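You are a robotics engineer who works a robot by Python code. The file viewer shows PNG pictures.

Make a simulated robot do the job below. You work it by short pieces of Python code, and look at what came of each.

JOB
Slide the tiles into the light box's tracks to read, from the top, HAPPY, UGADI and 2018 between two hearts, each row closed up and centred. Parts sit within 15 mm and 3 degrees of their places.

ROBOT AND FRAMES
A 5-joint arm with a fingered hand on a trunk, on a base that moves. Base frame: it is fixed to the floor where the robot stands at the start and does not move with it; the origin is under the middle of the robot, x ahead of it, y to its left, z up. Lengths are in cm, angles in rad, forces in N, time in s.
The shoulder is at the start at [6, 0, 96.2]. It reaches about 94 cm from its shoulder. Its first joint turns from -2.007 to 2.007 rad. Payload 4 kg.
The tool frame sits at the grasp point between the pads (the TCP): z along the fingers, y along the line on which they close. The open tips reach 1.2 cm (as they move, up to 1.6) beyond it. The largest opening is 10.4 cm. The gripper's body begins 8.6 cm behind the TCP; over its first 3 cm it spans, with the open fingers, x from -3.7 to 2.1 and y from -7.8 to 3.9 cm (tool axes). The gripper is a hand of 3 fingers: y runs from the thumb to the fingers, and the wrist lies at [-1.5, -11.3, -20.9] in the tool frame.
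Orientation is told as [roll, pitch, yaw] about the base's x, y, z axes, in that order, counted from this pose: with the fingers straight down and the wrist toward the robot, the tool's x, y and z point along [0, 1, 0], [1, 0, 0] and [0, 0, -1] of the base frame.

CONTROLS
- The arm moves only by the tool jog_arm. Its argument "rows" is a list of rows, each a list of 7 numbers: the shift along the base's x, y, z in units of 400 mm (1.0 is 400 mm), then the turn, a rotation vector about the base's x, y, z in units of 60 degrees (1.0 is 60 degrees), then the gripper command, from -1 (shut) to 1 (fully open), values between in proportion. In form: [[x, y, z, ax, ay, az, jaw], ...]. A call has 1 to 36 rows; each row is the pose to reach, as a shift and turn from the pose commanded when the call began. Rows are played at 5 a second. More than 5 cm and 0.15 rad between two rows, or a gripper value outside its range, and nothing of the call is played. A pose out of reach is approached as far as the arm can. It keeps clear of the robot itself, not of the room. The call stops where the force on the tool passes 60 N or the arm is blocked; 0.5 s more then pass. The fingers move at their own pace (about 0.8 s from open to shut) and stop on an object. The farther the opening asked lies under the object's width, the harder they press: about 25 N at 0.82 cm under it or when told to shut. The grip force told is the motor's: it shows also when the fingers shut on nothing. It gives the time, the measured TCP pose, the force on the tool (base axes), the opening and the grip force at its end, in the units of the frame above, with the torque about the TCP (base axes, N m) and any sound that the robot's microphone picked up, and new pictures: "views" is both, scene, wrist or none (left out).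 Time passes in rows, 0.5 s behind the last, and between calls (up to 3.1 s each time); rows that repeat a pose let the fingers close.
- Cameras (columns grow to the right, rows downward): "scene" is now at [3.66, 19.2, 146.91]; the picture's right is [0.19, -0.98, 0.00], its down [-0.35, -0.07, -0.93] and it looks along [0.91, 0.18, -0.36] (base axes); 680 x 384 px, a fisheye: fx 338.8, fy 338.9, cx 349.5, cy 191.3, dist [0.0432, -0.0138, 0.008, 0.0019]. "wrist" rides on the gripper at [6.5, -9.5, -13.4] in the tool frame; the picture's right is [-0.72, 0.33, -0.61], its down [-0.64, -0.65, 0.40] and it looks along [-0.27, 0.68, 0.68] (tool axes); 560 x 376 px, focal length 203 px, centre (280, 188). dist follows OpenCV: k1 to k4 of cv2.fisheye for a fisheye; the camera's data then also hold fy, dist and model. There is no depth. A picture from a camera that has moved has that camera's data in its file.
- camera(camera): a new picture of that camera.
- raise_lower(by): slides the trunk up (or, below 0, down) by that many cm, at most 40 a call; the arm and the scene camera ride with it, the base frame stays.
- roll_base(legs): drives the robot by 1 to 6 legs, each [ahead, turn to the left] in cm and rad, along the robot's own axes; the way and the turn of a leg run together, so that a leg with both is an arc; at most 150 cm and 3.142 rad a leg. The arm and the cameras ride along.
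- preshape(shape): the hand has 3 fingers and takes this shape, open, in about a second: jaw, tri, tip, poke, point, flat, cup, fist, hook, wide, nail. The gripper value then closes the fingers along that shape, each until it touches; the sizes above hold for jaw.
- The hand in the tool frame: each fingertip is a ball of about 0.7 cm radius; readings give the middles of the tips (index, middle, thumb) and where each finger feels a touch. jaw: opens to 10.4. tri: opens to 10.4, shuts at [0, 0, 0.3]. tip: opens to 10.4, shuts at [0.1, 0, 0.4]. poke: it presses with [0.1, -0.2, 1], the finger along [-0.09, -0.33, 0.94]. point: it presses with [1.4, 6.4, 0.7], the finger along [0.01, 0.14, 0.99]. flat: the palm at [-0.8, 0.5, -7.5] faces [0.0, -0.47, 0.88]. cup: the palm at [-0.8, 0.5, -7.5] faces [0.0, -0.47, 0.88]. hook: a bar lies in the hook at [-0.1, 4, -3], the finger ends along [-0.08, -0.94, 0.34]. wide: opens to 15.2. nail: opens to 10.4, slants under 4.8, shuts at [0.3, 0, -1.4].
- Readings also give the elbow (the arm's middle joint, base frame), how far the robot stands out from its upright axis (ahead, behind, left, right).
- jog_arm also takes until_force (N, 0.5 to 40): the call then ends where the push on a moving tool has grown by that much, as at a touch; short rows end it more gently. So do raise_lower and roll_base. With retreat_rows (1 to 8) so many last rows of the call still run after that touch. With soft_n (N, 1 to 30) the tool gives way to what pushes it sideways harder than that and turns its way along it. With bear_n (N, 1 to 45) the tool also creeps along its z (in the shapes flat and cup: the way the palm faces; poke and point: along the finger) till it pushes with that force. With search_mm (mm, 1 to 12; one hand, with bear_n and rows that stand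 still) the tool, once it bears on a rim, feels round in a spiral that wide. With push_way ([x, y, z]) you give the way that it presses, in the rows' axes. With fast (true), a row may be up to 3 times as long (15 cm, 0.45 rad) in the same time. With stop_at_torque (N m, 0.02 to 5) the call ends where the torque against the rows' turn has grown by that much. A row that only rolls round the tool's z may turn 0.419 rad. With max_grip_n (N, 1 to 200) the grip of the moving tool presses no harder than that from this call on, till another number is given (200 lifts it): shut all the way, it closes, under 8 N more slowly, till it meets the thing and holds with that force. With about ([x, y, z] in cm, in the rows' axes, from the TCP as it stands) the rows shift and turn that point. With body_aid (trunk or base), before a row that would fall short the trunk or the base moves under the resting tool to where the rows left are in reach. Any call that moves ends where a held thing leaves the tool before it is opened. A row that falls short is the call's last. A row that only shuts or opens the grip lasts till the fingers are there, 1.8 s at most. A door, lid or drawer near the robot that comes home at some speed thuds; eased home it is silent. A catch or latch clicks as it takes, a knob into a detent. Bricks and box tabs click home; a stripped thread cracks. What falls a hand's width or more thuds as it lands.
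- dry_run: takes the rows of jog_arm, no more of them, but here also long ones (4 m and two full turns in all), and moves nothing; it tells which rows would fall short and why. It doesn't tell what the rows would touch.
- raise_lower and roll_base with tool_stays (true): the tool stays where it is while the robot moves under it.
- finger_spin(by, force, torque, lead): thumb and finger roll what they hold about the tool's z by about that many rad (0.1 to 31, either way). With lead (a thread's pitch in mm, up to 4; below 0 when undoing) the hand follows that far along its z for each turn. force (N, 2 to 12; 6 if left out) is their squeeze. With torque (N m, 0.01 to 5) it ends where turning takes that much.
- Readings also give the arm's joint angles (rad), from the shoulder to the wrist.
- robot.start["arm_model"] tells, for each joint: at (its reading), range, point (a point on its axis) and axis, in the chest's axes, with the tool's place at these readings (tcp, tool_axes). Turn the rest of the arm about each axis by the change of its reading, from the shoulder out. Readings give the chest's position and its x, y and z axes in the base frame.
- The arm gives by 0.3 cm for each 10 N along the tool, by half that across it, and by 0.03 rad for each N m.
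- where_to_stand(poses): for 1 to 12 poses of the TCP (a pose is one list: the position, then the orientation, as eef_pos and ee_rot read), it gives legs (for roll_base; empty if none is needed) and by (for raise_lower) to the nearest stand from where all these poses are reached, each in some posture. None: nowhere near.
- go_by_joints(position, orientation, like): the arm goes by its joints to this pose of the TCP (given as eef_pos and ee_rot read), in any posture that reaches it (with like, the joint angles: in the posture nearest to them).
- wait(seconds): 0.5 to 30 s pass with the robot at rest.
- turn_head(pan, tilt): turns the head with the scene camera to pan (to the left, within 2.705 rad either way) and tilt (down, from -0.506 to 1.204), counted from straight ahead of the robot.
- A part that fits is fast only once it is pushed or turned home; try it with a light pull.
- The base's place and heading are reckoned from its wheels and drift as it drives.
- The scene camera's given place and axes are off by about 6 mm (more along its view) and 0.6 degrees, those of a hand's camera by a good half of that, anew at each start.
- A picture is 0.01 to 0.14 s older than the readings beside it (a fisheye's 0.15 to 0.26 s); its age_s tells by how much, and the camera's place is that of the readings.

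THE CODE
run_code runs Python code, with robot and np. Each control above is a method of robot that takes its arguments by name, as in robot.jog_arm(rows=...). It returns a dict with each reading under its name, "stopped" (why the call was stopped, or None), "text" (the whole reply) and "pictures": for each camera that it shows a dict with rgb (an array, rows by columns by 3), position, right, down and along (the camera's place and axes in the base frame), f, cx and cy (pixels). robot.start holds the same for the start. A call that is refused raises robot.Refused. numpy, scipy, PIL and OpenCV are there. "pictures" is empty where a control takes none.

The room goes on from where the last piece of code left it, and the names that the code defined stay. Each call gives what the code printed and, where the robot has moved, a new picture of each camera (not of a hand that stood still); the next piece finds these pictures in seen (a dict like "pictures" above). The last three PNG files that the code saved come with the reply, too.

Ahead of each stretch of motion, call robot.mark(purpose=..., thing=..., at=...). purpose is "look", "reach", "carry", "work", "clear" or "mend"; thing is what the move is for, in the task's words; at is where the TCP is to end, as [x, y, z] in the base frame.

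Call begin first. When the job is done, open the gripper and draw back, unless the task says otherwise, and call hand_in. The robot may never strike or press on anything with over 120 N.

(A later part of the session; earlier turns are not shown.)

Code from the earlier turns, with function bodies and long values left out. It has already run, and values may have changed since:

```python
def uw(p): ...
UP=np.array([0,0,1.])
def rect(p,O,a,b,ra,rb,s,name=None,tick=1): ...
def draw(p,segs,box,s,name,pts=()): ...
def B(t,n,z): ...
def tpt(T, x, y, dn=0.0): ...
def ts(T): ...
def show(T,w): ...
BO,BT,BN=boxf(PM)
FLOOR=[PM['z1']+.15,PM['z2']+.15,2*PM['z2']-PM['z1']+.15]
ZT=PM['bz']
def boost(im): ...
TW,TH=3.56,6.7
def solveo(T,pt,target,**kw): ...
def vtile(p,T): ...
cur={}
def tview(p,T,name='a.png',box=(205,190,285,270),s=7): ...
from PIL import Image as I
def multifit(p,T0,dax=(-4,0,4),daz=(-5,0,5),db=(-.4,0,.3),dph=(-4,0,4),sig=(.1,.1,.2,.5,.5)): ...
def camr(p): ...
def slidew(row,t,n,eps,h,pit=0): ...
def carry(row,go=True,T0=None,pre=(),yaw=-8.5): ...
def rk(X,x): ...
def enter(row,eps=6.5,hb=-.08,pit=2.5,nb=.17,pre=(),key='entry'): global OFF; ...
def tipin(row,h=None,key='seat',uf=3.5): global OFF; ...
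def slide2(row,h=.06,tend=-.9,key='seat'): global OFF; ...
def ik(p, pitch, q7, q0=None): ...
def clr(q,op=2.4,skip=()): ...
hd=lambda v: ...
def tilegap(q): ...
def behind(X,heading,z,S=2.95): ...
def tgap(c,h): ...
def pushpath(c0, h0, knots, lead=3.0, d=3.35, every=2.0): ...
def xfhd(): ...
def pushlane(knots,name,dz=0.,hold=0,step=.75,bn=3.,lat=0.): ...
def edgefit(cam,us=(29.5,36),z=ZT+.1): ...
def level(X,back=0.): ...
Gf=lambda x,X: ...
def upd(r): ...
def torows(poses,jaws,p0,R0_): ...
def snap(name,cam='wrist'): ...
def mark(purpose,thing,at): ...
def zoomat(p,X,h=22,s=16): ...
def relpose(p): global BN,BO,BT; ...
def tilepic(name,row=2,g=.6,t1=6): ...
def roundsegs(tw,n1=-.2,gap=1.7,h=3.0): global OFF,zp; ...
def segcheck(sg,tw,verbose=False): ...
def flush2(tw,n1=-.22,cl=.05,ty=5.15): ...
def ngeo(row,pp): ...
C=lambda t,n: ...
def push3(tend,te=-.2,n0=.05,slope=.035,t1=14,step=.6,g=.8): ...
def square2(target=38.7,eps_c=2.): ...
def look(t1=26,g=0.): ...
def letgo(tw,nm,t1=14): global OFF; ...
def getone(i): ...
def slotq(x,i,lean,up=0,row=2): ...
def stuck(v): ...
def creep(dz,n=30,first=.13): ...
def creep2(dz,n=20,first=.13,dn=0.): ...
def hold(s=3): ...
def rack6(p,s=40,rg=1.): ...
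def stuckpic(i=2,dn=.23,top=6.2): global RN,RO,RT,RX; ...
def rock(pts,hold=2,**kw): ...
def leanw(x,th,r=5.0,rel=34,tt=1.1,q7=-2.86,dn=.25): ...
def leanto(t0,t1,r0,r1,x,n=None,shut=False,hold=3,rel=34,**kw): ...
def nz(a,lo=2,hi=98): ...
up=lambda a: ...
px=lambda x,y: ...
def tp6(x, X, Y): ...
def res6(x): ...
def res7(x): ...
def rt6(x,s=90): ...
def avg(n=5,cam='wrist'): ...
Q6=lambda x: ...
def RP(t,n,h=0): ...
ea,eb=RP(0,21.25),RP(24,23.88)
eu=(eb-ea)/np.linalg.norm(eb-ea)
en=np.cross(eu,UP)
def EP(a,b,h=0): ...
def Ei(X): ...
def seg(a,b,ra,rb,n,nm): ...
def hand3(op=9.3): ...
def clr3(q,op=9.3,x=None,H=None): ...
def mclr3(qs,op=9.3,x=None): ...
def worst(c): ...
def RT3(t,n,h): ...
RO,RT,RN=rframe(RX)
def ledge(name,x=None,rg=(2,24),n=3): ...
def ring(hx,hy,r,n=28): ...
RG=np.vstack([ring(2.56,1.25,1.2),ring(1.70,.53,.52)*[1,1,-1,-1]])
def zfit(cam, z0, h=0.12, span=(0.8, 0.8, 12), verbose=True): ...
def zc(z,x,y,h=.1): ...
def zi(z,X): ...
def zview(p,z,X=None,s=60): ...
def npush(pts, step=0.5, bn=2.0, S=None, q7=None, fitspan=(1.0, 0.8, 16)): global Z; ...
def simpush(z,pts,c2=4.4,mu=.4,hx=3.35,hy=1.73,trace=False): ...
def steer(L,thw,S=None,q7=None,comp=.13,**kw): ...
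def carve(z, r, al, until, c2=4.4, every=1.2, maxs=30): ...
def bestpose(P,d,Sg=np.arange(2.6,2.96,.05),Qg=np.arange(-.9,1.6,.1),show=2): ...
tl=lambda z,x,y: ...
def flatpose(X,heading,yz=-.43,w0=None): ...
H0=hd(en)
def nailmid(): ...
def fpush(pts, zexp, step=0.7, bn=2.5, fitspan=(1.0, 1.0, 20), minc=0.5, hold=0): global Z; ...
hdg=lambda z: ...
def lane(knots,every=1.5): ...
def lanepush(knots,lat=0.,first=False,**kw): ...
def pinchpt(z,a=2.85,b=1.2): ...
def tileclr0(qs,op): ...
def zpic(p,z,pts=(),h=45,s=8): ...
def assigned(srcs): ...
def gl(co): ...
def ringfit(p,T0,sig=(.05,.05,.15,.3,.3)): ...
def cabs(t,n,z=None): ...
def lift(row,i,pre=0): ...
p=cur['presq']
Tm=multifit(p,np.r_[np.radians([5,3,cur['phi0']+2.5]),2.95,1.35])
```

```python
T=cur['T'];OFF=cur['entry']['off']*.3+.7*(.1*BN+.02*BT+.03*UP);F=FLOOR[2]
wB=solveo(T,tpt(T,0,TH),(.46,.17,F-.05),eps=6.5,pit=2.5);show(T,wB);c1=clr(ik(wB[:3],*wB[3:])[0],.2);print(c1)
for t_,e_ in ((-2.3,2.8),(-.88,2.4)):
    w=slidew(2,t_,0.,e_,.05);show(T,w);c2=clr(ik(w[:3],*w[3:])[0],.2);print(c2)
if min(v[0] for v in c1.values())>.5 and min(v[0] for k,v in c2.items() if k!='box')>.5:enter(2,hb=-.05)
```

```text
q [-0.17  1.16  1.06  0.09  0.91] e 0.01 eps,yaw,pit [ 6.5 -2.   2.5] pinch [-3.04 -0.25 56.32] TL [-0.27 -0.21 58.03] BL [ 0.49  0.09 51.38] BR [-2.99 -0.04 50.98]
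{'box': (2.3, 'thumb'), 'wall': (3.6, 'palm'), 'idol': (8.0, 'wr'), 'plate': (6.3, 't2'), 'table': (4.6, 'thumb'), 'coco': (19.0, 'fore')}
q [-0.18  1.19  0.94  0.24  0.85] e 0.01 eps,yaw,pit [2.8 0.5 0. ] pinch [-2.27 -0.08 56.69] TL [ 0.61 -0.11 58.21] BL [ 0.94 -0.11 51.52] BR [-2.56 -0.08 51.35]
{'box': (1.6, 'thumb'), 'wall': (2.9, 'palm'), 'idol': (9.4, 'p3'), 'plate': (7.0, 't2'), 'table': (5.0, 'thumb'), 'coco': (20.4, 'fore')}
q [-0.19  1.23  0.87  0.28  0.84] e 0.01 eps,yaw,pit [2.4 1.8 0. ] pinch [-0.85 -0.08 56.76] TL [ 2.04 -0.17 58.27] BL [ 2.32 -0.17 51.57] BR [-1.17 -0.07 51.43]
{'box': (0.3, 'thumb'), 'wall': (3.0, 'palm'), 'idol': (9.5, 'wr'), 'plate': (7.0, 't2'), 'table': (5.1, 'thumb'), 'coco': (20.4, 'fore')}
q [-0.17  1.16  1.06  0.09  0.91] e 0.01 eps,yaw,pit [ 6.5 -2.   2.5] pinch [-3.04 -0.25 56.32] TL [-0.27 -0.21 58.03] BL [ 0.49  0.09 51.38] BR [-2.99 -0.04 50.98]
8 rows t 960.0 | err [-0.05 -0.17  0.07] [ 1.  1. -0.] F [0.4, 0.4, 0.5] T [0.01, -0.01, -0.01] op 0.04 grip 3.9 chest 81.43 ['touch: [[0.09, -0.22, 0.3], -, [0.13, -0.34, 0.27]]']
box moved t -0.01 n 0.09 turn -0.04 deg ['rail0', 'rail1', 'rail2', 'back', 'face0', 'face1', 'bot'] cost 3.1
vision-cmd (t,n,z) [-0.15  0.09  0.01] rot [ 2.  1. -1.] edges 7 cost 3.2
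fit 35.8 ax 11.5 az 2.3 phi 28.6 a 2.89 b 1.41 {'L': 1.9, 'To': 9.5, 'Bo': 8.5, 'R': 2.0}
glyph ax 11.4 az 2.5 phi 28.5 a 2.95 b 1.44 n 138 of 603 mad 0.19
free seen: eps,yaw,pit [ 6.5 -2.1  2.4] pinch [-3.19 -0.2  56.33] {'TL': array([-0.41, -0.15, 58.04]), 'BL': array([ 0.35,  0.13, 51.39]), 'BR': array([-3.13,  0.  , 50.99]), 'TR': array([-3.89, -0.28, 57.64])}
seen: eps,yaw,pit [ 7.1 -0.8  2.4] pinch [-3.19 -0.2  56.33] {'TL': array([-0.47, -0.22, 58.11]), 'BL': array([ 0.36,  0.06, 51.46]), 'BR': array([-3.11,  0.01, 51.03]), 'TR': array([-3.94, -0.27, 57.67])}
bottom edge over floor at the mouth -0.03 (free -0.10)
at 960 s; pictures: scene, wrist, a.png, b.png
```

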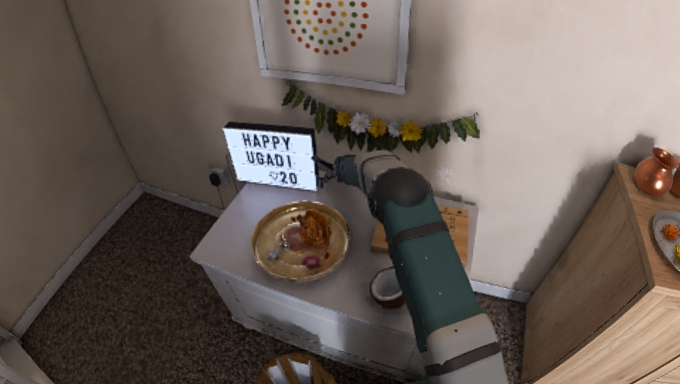

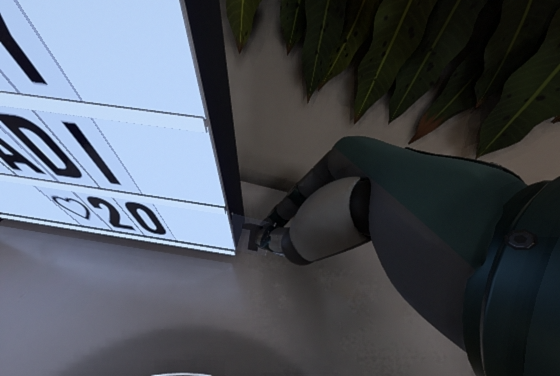

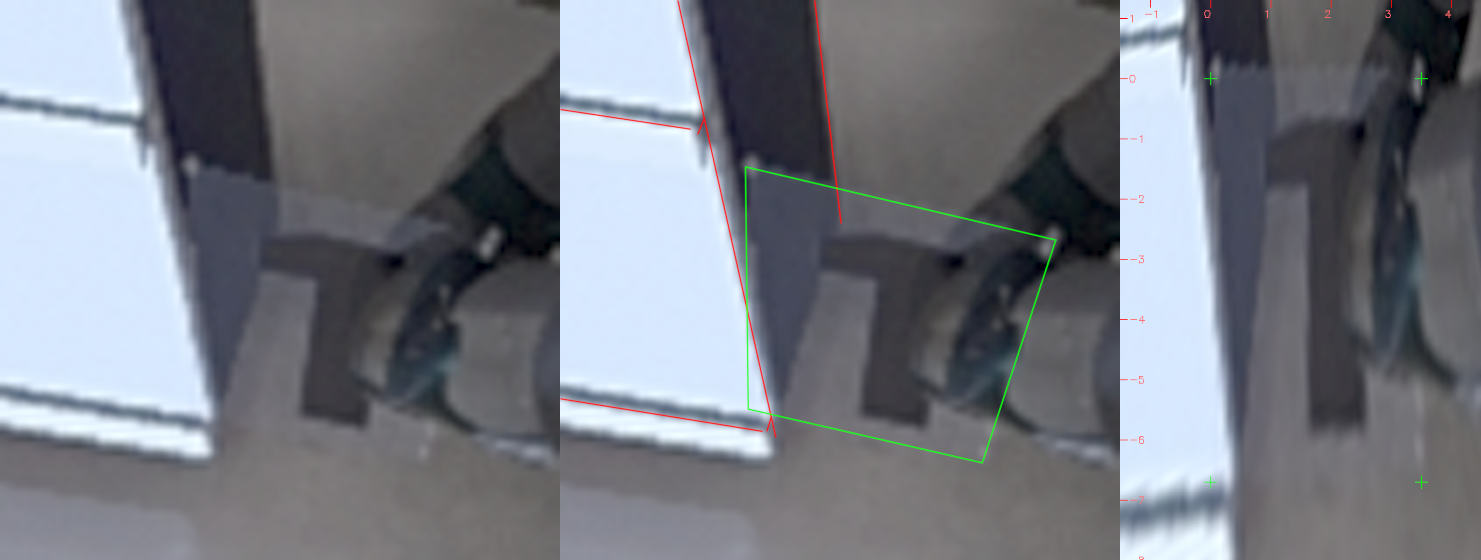

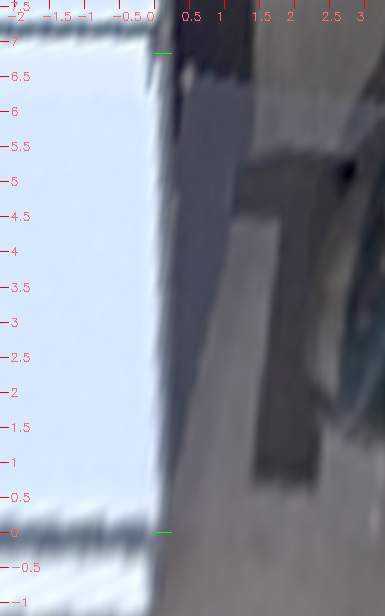

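```python
mark('carry','tile 1 into its track',B(-.9,-.1,FLOOR[2]+5.5))
tipin(2,h=-.05)
```

```text
q [-0.17  1.18  1.    0.18  0.91] e 0.01 eps,yaw,pit [ 5.3 -2.3  0.3] pinch [-3.08 -0.02 56.4 ] TL [-0.27  0.09 58.04] BL [ 0.35  0.12 51.37] BR [-3.13 -0.02 51.05]
q [-0.18  1.2   0.93  0.24  0.85] e 0.01 eps,yaw,pit [2.8 0.5 0. ] pinch [-2.26 -0.01 56.59] TL [ 0.62 -0.04 58.11] BL [ 0.95 -0.04 51.42] BR [-2.55 -0.01 51.25]
6 rows t 961.5 | err [-0.19 -0.1   0.14] [ 0. -3. -3.] F [-0.3, 0.8, 0.2] T [0.01, 0.04, -0.01] op 0.04 grip 4.3 chest 81.43 ['touch: [[0.1, -0.23, 0.21], -, [0.08, -0.33, 0.33]]']
box moved t 0.05 n -0.04 turn -0.01 deg ['rail0', 'rail1', 'rail2', 'back', 'face0', 'face1', 'bot'] cost 5.2
vision-cmd (t,n,z) [-0.19  0.07  0.05] rot [ 2. -4. -3.] edges 7 cost 5.2
fit 44.5 ax 12.0 az 2.1 phi 28.5 a 2.88 b 1.36 {'L': 5.9, 'To': 9.4, 'Bo': 10.2, 'R': 2.0}
glyph ax 9.8 az 0.7 phi 29.1 a 2.99 b 1.25 n 139 of 603 mad 0.17
free seen: eps,yaw,pit [3.  0.3 0.1] pinch [-2.47  0.07 56.64] {'TL': array([ 0.41,  0.05, 58.18]), 'BL': array([ 0.76,  0.07, 51.49]), 'BR': array([-2.73,  0.09, 51.3 ]), 'TR': array([-3.09,  0.07, 57.99])}
seen: eps,yaw,pit [3.3 0.6 0.7] pinch [-2.47  0.07 56.64] {'TL': array([ 0.39,  0.03, 58.12]), 'BL': array([ 0.78,  0.11, 51.43]), 'BR': array([-2.72,  0.14, 51.22]), 'TR': array([-3.11,  0.06, 57.91])}
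bottom edge over floor at the mouth -0.07 (free -0.00)
at 961 s; pictures: scene, wrist, a.png, b.png
```

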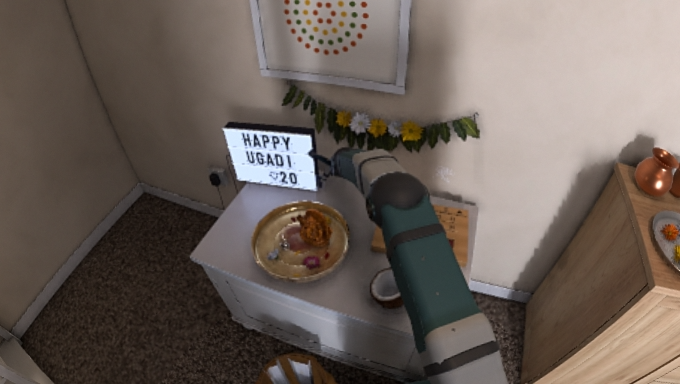

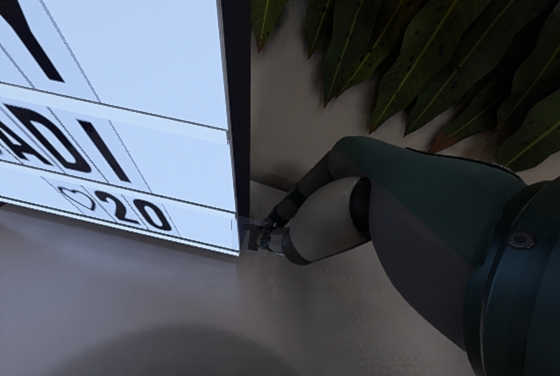

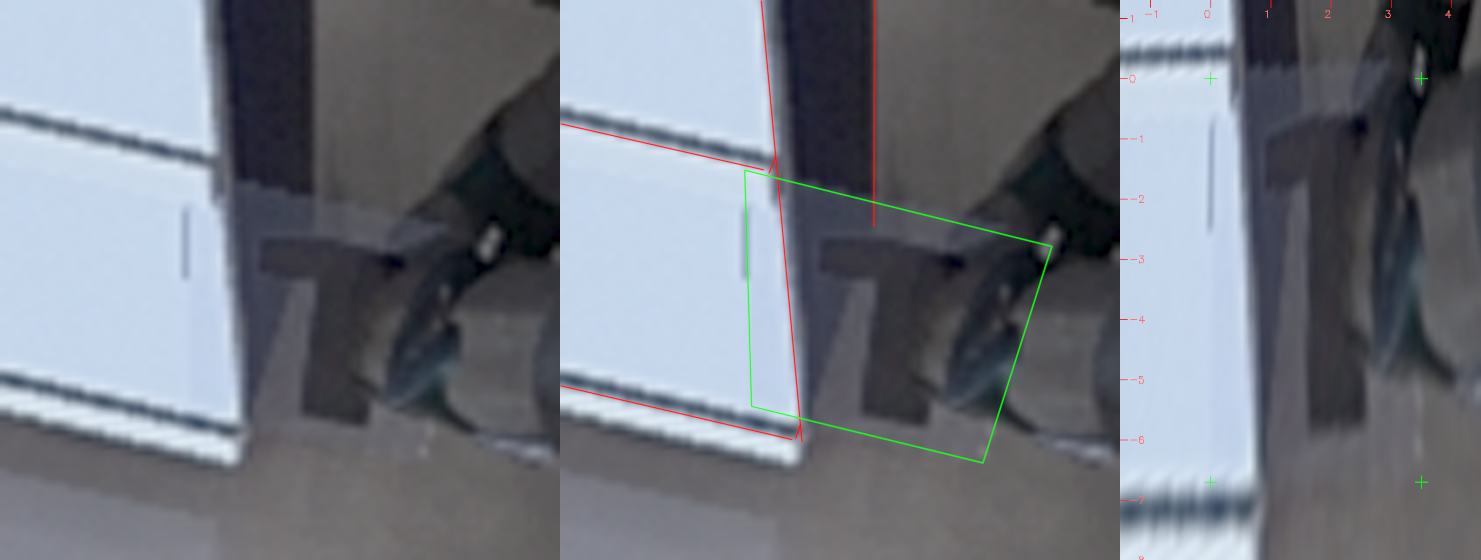

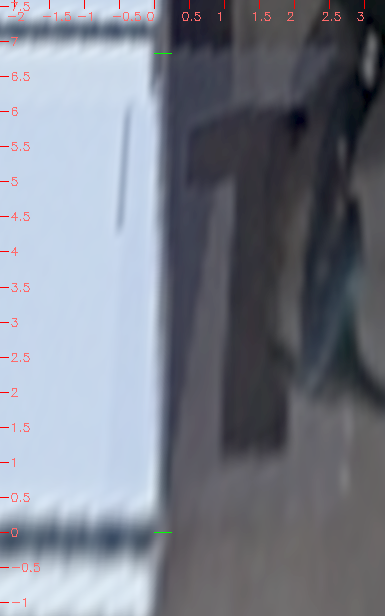

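```python
slide2(2,h=cur['h'][1]+.10,tend=-.88)
```

```text
q [-0.18  1.2   0.94  0.24  0.85] e 0.01 eps,yaw,pit [2.9 0.4 0. ] pinch [-2.23 -0.04 56.71] TL [ 0.65 -0.06 58.23] BL [ 0.98 -0.06 51.54] BR [-2.51 -0.03 51.37]
q [-0.19  1.23  0.87  0.28  0.84] e 0.01 eps,yaw,pit [2.4 1.8 0. ] pinch [-0.8  -0.11 56.83] TL [ 2.09 -0.2  58.34] BL [ 2.38 -0.2  51.64] BR [-1.12 -0.09 51.5 ]
8 rows t 963.2 | err [-0.09 -0.16 -0.04] [ 4. -4. -5.] F [0.1, -0.4, 0.4] T [0.02, 0.0, 0.01] op 0.04 grip 3.9 chest 81.43 ['touch: [[0.11, -0.2, 0.31], -, [0.1, -0.3, 0.33]]']
box moved t 0.01 n 0.01 turn -0.08 deg ['rail0', 'rail1', 'rail2', 'back', 'face0', 'face1', 'bot'] cost 7.6
vision-cmd (t,n,z) [-0.11  0.1  -0.05] rot [ 4. -5. -3.] edges 7 cost 7.1
seen: eps,yaw,pit [2.8 1.7 0.1] pinch [-0.91 -0.01 56.78] {'TL': array([ 1.97, -0.1 , 58.3 ]), 'BL': array([ 2.29, -0.09, 51.61]), 'BR': array([-1.2 ,  0.01, 51.44]), 'TR': array([-1.53,  0.  , 58.13])}
at 963 s; pictures: scene, wrist, a.png, b.png
```

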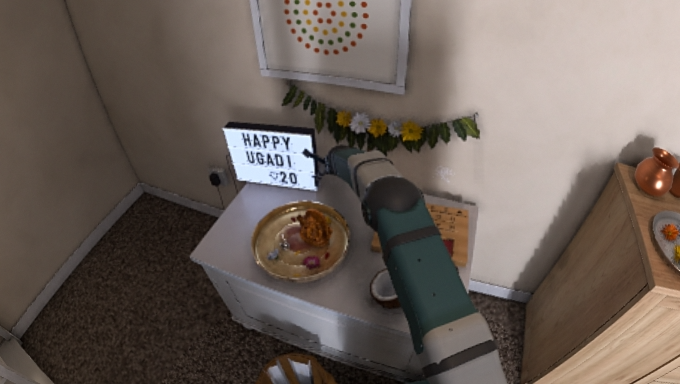

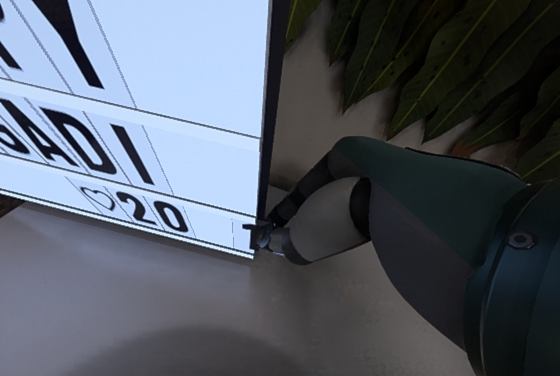

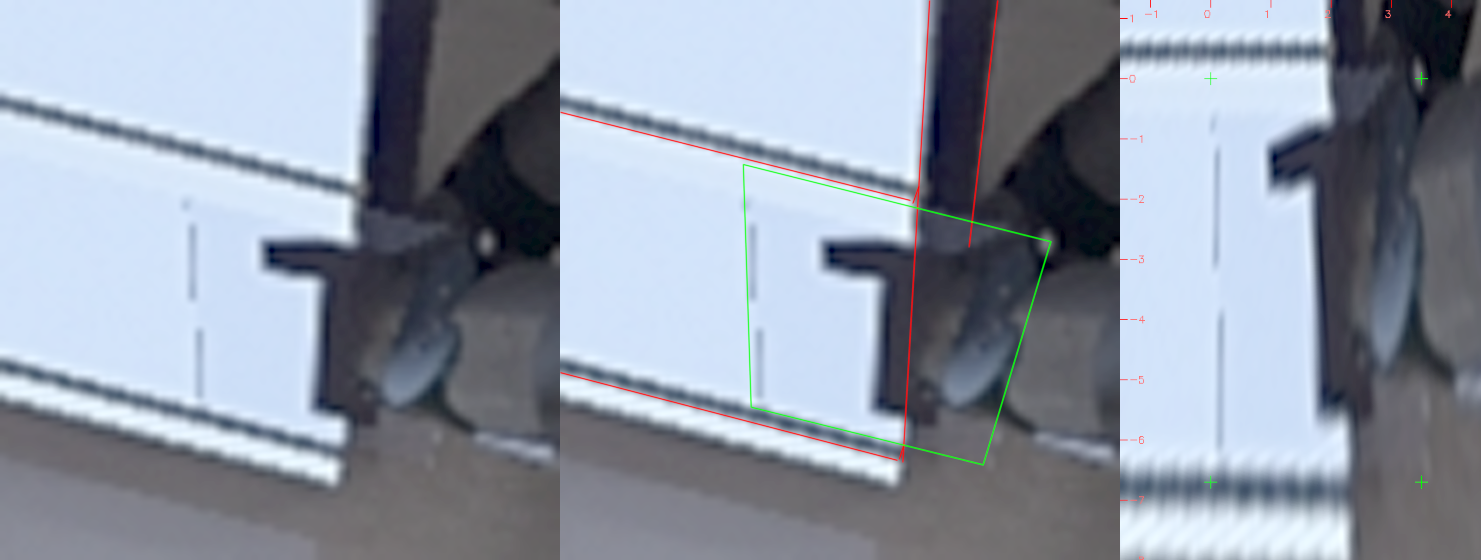

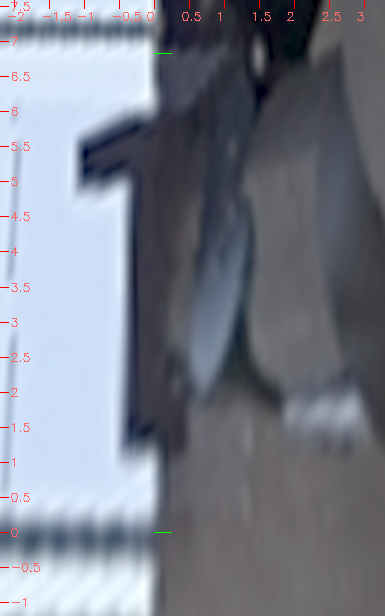

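```python
letgo(-1.4,'1',t1=18)
rect(cur['push']['lcam'],B(0,-.08,0),-BT,UP,(-17.5,1.5),(50,59),60,'b.png',1)
```

```text
2 rows t 964.6 | err [-0.09 -0.16 -0.03] [ 1. -5. -6.] F [0.0, -1.1, 0.2] T [0.01, 0.0, -0.02] op 2.43 grip 0.0 chest 81.43 ['mean force: [0.08, -0.19, -0.06]']
17 {'box': (1.2, 'thumb'), 'wall': (2.9, 'palm'), 'idol': (2.2, 'cam'), 'plate': (3.2, 't1'), 'table': (3.9, 'thumb'), 'coco': (19.7, 'cam')} tile (0.73, 'i1')
29 rows t 970.9 | err [-0.05 -0.28  0.11] [-2.  3. -1.] F [-0.5, -0.9, -0.4] T [0.03, 0.02, 0.0] op 9.32 grip 0.1 chest 81.43 []
None
box moved t -0.05 n 0.15 turn 0.28 deg ['rail0', 'rail1', 'rail2', 'left2', 'bot'] cost 12.3
vision-cmd (t,n,z) [-0.22  0.1   0.01] rot [ 1.  3. -1.] edges 5 cost 12.4
nail corner [-0.67 -0.02 54.17] nominal [-0.64 -0.01 54.17] tips [0.05 5.41 0.3 ]
box from start: end t 0.11 n 0.46, middle t 0.09 n 0.59, turn -0.5
at 971 s; pictures: scene, wrist, a.png, b.png
```

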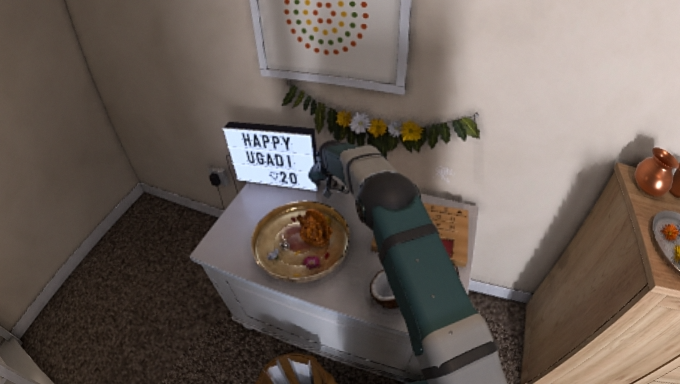

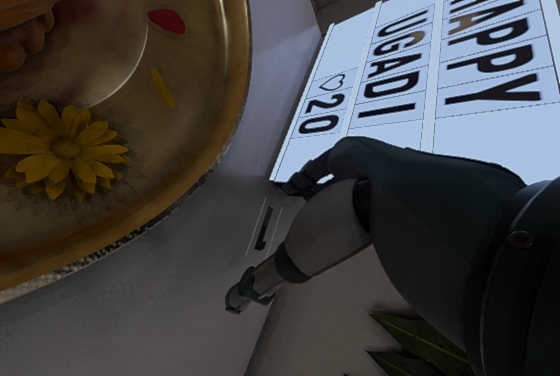

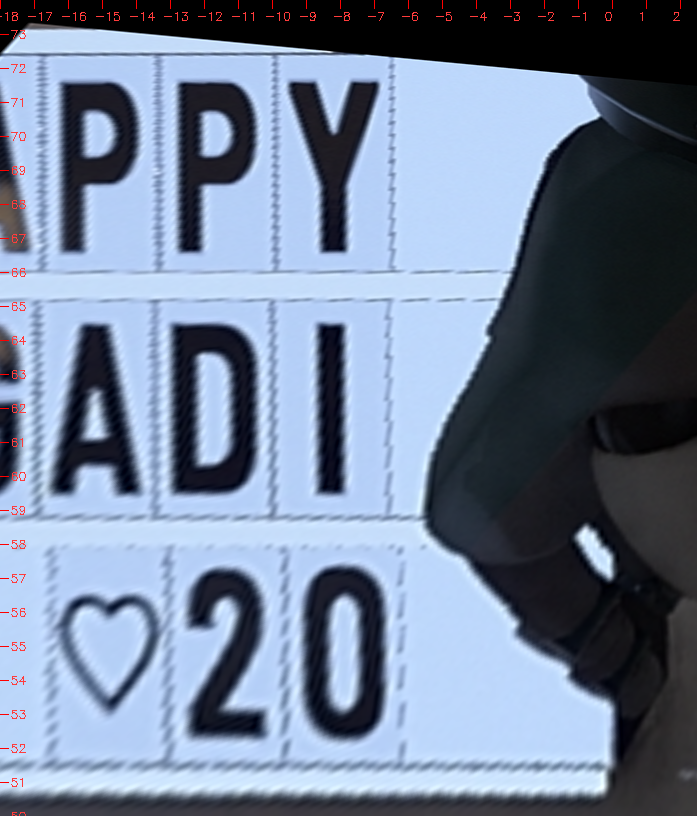

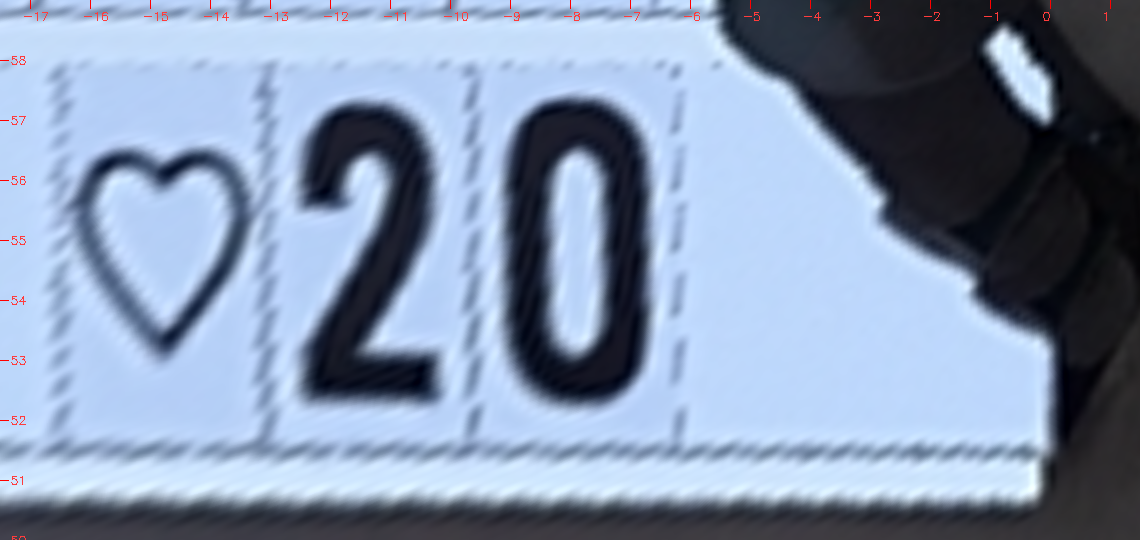

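```python
p=cur['push'];cur['f1']=p
rect(p['lcam'],B(0,0,ZT),-BT,BN,(-4,14),(-8,8),55,'a.png',1)
I.fromarray(boost(draw(p['lcam'],[],(215,165,325,275),8,None))).save('b.png')
```

```text
at 971 s; pictures: a.png, b.png
```

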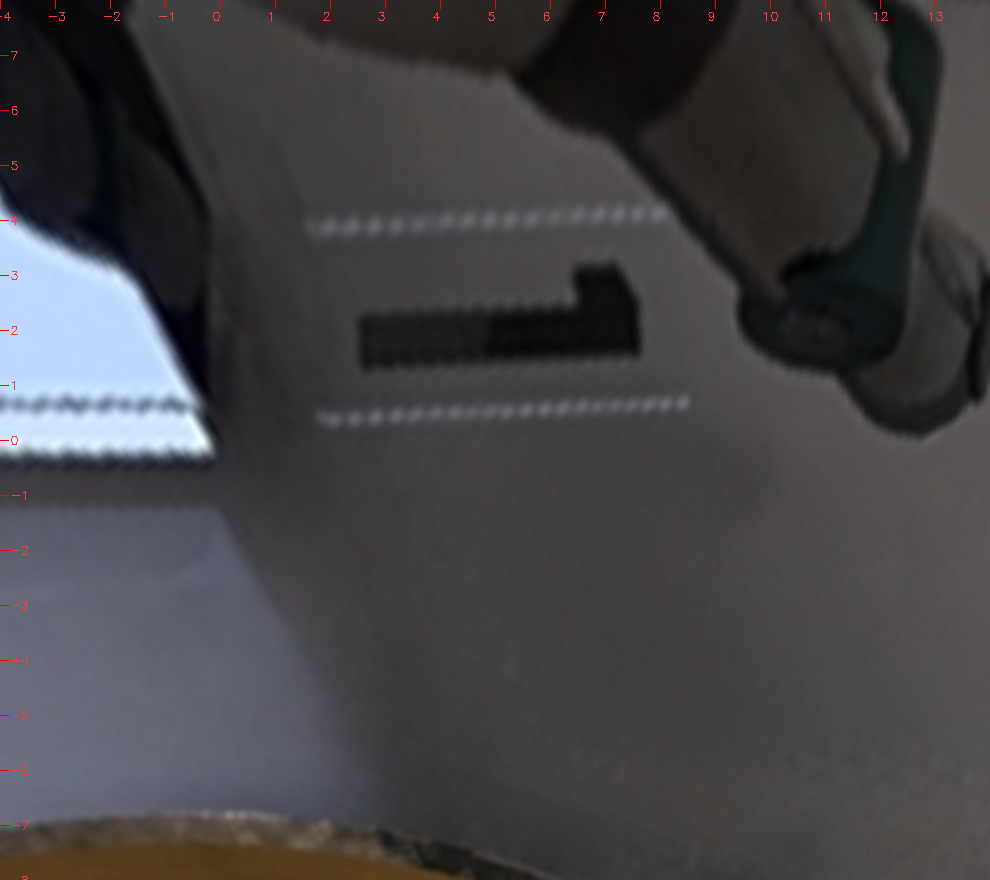

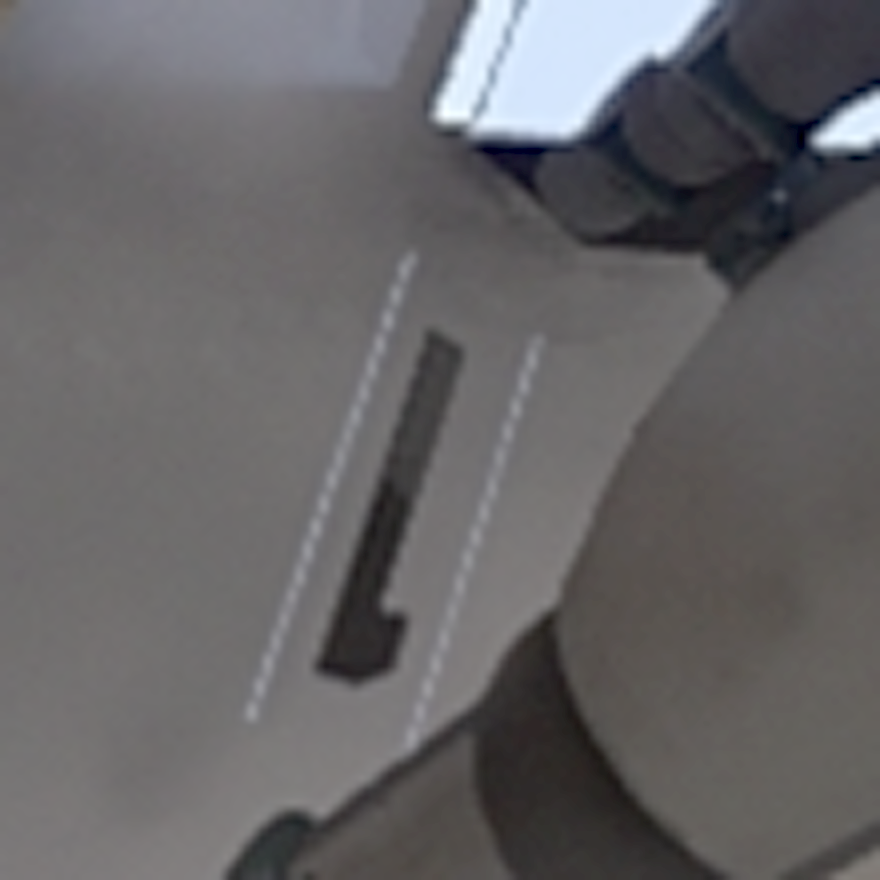

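```python
import linecache
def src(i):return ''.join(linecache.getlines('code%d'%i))
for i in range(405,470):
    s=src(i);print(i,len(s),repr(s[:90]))
```

```text
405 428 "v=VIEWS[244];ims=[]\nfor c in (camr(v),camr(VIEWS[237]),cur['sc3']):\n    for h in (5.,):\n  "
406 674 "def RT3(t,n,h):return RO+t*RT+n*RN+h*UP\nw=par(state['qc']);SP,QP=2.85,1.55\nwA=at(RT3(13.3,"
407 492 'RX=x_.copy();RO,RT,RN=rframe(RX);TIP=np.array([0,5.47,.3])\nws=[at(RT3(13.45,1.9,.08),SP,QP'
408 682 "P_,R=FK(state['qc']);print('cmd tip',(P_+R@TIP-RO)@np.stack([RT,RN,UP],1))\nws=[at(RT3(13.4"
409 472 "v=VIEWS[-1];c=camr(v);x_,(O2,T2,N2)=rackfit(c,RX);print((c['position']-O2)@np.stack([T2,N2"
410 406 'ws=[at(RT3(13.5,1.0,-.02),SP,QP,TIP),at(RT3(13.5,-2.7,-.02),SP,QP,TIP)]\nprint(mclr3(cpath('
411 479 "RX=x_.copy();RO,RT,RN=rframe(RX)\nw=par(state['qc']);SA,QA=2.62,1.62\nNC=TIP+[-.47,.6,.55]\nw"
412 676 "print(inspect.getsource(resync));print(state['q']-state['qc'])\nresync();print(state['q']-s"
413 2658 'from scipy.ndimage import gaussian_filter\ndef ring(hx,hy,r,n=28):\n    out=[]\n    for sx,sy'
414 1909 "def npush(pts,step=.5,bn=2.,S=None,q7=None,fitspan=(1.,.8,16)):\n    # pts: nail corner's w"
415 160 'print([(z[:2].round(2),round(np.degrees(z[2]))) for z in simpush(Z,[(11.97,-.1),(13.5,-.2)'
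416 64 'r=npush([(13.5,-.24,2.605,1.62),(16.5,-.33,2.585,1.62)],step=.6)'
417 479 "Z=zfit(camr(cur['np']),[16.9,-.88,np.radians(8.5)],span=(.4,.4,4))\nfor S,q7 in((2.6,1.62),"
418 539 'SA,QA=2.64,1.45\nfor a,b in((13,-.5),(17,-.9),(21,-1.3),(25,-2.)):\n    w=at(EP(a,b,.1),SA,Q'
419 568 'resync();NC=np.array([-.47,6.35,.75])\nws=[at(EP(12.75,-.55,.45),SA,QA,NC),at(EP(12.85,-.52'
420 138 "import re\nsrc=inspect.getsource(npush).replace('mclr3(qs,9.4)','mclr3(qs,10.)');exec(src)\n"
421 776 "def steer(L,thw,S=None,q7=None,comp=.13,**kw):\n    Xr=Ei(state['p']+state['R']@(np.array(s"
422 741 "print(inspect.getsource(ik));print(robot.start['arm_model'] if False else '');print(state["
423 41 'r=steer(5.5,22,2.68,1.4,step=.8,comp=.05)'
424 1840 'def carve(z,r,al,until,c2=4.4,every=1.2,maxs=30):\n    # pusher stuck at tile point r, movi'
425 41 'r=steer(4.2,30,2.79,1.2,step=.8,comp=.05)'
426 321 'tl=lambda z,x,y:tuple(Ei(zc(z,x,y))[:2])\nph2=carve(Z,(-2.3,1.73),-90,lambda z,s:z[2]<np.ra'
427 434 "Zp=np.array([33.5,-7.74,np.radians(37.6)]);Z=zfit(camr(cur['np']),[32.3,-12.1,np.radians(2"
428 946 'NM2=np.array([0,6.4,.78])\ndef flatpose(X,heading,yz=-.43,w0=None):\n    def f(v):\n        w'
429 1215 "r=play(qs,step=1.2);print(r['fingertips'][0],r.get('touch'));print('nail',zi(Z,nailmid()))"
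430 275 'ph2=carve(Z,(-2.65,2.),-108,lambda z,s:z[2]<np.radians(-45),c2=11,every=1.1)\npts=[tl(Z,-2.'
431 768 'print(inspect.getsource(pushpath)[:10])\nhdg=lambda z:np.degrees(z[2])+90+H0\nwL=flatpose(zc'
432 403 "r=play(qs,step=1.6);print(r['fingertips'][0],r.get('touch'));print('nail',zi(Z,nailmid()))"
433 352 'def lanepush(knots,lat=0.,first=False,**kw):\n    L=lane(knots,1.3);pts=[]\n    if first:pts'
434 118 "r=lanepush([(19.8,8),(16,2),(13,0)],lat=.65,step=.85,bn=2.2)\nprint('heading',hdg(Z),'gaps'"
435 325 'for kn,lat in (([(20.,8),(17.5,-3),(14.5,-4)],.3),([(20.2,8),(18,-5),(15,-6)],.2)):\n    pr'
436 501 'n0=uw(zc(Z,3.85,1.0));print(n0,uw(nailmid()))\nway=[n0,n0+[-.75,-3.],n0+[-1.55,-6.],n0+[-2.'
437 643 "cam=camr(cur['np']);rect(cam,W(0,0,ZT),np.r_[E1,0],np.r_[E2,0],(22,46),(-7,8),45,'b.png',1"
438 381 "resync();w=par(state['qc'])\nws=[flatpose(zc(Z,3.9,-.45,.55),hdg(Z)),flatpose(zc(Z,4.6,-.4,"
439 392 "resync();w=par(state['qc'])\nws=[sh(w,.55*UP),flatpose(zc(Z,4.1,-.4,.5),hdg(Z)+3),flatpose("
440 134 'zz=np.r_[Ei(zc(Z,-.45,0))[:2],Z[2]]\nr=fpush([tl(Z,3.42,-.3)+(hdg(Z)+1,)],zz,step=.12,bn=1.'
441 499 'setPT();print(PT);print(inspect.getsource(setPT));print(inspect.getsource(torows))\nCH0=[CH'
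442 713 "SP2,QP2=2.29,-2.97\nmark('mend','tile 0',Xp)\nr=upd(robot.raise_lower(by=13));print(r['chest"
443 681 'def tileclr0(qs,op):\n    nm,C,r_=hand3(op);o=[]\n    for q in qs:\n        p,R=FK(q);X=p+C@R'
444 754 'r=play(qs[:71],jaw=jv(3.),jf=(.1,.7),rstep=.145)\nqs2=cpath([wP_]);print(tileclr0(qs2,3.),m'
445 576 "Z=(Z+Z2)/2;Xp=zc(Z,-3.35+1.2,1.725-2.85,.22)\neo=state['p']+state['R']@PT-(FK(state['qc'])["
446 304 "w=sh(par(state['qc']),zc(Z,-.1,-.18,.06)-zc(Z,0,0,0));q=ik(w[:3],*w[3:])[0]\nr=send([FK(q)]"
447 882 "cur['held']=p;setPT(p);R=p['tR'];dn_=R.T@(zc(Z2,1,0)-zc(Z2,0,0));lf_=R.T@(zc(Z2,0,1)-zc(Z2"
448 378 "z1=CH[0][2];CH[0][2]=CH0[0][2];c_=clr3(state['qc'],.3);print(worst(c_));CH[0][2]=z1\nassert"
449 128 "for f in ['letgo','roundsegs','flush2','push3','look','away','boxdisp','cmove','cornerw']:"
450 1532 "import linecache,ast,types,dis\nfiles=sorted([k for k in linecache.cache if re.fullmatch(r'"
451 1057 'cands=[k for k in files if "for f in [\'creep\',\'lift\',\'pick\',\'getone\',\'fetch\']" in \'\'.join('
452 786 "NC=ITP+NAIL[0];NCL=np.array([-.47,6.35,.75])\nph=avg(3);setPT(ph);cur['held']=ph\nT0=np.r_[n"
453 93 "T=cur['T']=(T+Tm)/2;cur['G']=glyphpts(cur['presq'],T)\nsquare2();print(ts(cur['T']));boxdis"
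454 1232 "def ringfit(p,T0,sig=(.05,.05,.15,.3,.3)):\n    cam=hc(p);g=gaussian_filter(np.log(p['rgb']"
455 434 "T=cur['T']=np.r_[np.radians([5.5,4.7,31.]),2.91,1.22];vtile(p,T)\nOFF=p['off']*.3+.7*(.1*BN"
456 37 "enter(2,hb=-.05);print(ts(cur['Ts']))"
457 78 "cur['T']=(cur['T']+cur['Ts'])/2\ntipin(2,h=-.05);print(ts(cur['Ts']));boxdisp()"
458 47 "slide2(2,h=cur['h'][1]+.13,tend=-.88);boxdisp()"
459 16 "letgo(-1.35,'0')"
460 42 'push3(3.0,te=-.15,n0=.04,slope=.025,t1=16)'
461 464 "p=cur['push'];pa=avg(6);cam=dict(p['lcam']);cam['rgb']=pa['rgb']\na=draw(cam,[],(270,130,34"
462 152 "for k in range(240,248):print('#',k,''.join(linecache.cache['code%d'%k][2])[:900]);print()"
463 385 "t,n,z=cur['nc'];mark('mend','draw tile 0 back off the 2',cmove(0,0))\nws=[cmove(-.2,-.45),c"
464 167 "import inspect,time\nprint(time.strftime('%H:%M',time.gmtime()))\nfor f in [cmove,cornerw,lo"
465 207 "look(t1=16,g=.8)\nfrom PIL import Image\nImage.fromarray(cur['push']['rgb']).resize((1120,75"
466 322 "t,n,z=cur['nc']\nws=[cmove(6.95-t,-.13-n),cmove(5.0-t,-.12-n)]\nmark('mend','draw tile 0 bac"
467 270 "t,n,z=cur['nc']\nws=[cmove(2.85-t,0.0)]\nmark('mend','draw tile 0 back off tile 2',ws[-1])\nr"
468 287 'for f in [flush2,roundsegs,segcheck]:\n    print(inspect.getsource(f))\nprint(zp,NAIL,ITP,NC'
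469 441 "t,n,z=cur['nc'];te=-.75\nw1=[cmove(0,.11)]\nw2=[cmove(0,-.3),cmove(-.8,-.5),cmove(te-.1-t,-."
at 971 s; pictures: none, as the robot has not moved
```

```python
print(ea,eu,en,ZT,H0,hd(BT),hd(RT))
for t,n in((-1.8,.4),(-8.5,.65),(-8.4,4.1),(-1.7,3.85),(0,0),(0,3.8)):print(uw(B(t,n,ZT)).round(1),Ei(B(t,n,ZT)).round(1))
print('rack',[uw(RT3(t,n,0)).round(1) for t,n in((0,0),(26.9,0),(26.9,20),(0,20))])
```

```text
[114.95 -30.63  50.79] [0.71 0.71 0.  ] [ 0.71 -0.71  0.  ] 50.78645361410641 -0.8725022909717157 97.4271505360978 94.9022281916104
[52.7 36.3] [47.5 -9.2  0. ]
[46.1 37.4] [40.9 -8.   0. ]
[46.6 40.8] [41.5 -4.6  0. ]
[53.2 39.7] [48.1 -5.8  0. ]
[54.4 35.6] [49.2 -9.9  0. ]
[54.9 39.4] [49.8 -6.1  0. ]
rack [array([ 3.1, 19.6]), array([29.9, 17.3]), array([31.6, 37.2]), array([ 4.8, 39.5])]
at 971 s; pictures: none, as the robot has not moved
```

```python
RG0=RG.copy()
def polypts(P,ds):
    out=[];P=np.array(P,float)
    for (a,b),d in zip(zip(P,np.roll(P,-1,0)),ds):
        L=np.linalg.norm(b-a);e=(b-a)/L;n=max(1,int(round(L/d)))
        for k in range(n):out.append((*(a+(b-a)*(.12+.76*(k+.5)/n)),e[1],-e[0]))
    return np.array(out)
RG=polypts([(-2.5,-.83),(2.5,-.83),(2.5,.1),(-1.45,.1),(-1.35,.85),(-2.12,.85),(-2.5,.1)],[.35,.13,.35,.15,.2,.2,.15])
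pa=avg(4);cur['f1']=pa
Z=zfit(camr(pa),[44.5,-6.9,np.radians(10)]);zview(pa,Z);print(uw(zc(Z,0,0)),hdg(Z))
for x in(-2.4,-1.5):
  for h in(-10,0,10,20,30):
    for yz in(-.43,-.35):
        ww=flatpose(zc(Z,x,2.5,.3),h,yz);q,e=ik(ww[:3],*ww[3:]);c_=clr3(q,10.2);print(x,h,yz,ww[3:].round(2),q[2].round(2),'%.2f'%e,{k:c_[k] for k in('wall','garl','box','plate','idol')})
```

```text
0 at a 44.59 b -6.91 theta 10.8 score 0.57
[49.71 38.53] 99.89009164684333
-2.4 -10 -0.43 [2.88 0.77] 0.21 3.64 {'wall': (6.2, 'body'), 'garl': (2.9, 'body'), 'box': (4.1, 'cam'), 'plate': (1.5, 't1'), 'idol': (8.2, 't1')}
-2.4 -10 -0.35 [2.76 0.79] 0.21 0.74 {'wall': (5.0, 'body'), 'garl': (2.2, 'body'), 'box': (3.4, 'cam'), 'plate': (2.1, 't1'), 'idol': (10.1, 't1')}
-2.4 0 -0.43 [2.91 0.59] 0.21 4.52 {'wall': (6.7, 'body'), 'garl': (3.3, 'body'), 'box': (5.6, 'cam'), 'plate': (1.5, 't1'), 'idol': (7.4, 't1')}
-2.4 0 -0.35 [2.8 0.6] 0.21 1.89 {'wall': (5.6, 'body'), 'garl': (2.4, 'body'), 'box': (4.9, 'cam'), 'plate': (1.6, 't1'), 'idol': (9.2, 't1')}
-2.4 10 -0.43 [2.93 0.4 ] 0.21 5.16 {'wall': (6.7, 'body'), 'garl': (3.4, 'body'), 'box': (7.2, 'cam'), 'plate': (1.7, 't1'), 'idol': (7.1, 't1')}
-2.4 10 -0.35 [2.83 0.41] 0.21 2.71 {'wall': (5.6, 'body'), 'garl': (2.7, 'body'), 'box': (6.6, 'cam'), 'plate': (1.8, 't1'), 'idol': (8.8, 't1')}
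-2.4 20 -0.43 [2.94 0.22] 0.21 5.64 {'wall': (6.8, 'body'), 'garl': (3.3, 'body'), 'box': (7.8, 'body'), 'plate': (2.3, 't1'), 'idol': (7.2, 't1')}
-2.4 20 -0.35 [2.85 0.23] 0.21 3.29 {'wall': (5.7, 'body'), 'garl': (2.6, 'body'), 'box': (7.2, 'body'), 'plate': (2.5, 't1'), 'idol': (8.8, 't1')}
-2.4 30 -0.43 [2.94 0.04] 0.21 5.98 {'wall': (6.9, 'body'), 'garl': (3.4, 'body'), 'box': (7.2, 'body'), 'plate': (3.3, 't1'), 'idol': (7.7, 't1')}
-2.4 30 -0.35 [2.85 0.04] 0.21 3.68 {'wall': (5.9, 'body'), 'garl': (2.6, 'body'), 'box': (6.7, 'body'), 'plate': (3.6, 't1'), 'idol': (8.9, 'cam')}
-1.5 -10 -0.43 [2.87 0.78] 0.21 3.94 {'wall': (6.6, 'body'), 'garl': (3.2, 'body'), 'box': (4.0, 'cam'), 'plate': (1.4, 't1'), 'idol': (7.8, 't1')}
-1.5 -10 -0.35 [2.76 0.8 ] 0.21 1.03 {'wall': (5.4, 'body'), 'garl': (2.4, 'body'), 'box': (3.3, 'cam'), 'plate': (1.7, 't1'), 'idol': (9.7, 't1')}
-1.5 0 -0.43 [2.9 0.6] 0.21 4.84 {'wall': (7.1, 'body'), 'garl': (3.6, 'body'), 'box': (5.6, 'cam'), 'plate': (1.4, 't1'), 'idol': (7.0, 't1')}
-1.5 0 -0.35 [2.8  0.61] 0.21 2.19 {'wall': (6.0, 'body'), 'garl': (2.7, 'body'), 'box': (4.9, 'cam'), 'plate': (1.1, 't1'), 'idol': (8.8, 't1')}
-1.5 10 -0.43 [2.92 0.41] 0.21 5.49 {'wall': (7.1, 'body'), 'garl': (3.7, 'body'), 'box': (7.1, 'cam'), 'plate': (1.5, 't1'), 'idol': (6.7, 't1')}
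-1.5 10 -0.35 [2.83 0.42] 0.21 3.03 {'wall': (6.0, 'body'), 'garl': (2.9, 'body'), 'box': (6.5, 'cam'), 'plate': (1.2, 't1'), 'idol': (8.3, 't1')}
-1.5 20 -0.43 [2.94 0.23] 0.21 5.97 {'wall': (7.2, 'body'), 'garl': (3.7, 'body'), 'box': (7.1, 'body'), 'plate': (1.9, 't1'), 'idol': (6.8, 't1')}
-1.5 20 -0.35 [2.85 0.24] 0.21 3.62 {'wall': (6.1, 'body'), 'garl': (2.8, 'body'), 'box': (6.6, 'body'), 'plate': (1.9, 't1'), 'idol': (8.3, 't1')}
-1.5 30 -0.43 [2.94 0.05] 0.21 6.33 {'wall': (7.3, 'body'), 'garl': (3.7, 'body'), 'box': (6.5, 'body'), 'plate': (2.8, 't1'), 'idol': (7.2, 't1')}
-1.5 30 -0.35 [2.85 0.05] 0.21 4.02 {'wall': (6.3, 'body'), 'garl': (2.9, 'body'), 'box': (6.0, 'body'), 'plate': (3.0, 't1'), 'idol': (8.7, 'cam')}
at 971 s; pictures: a.png
```

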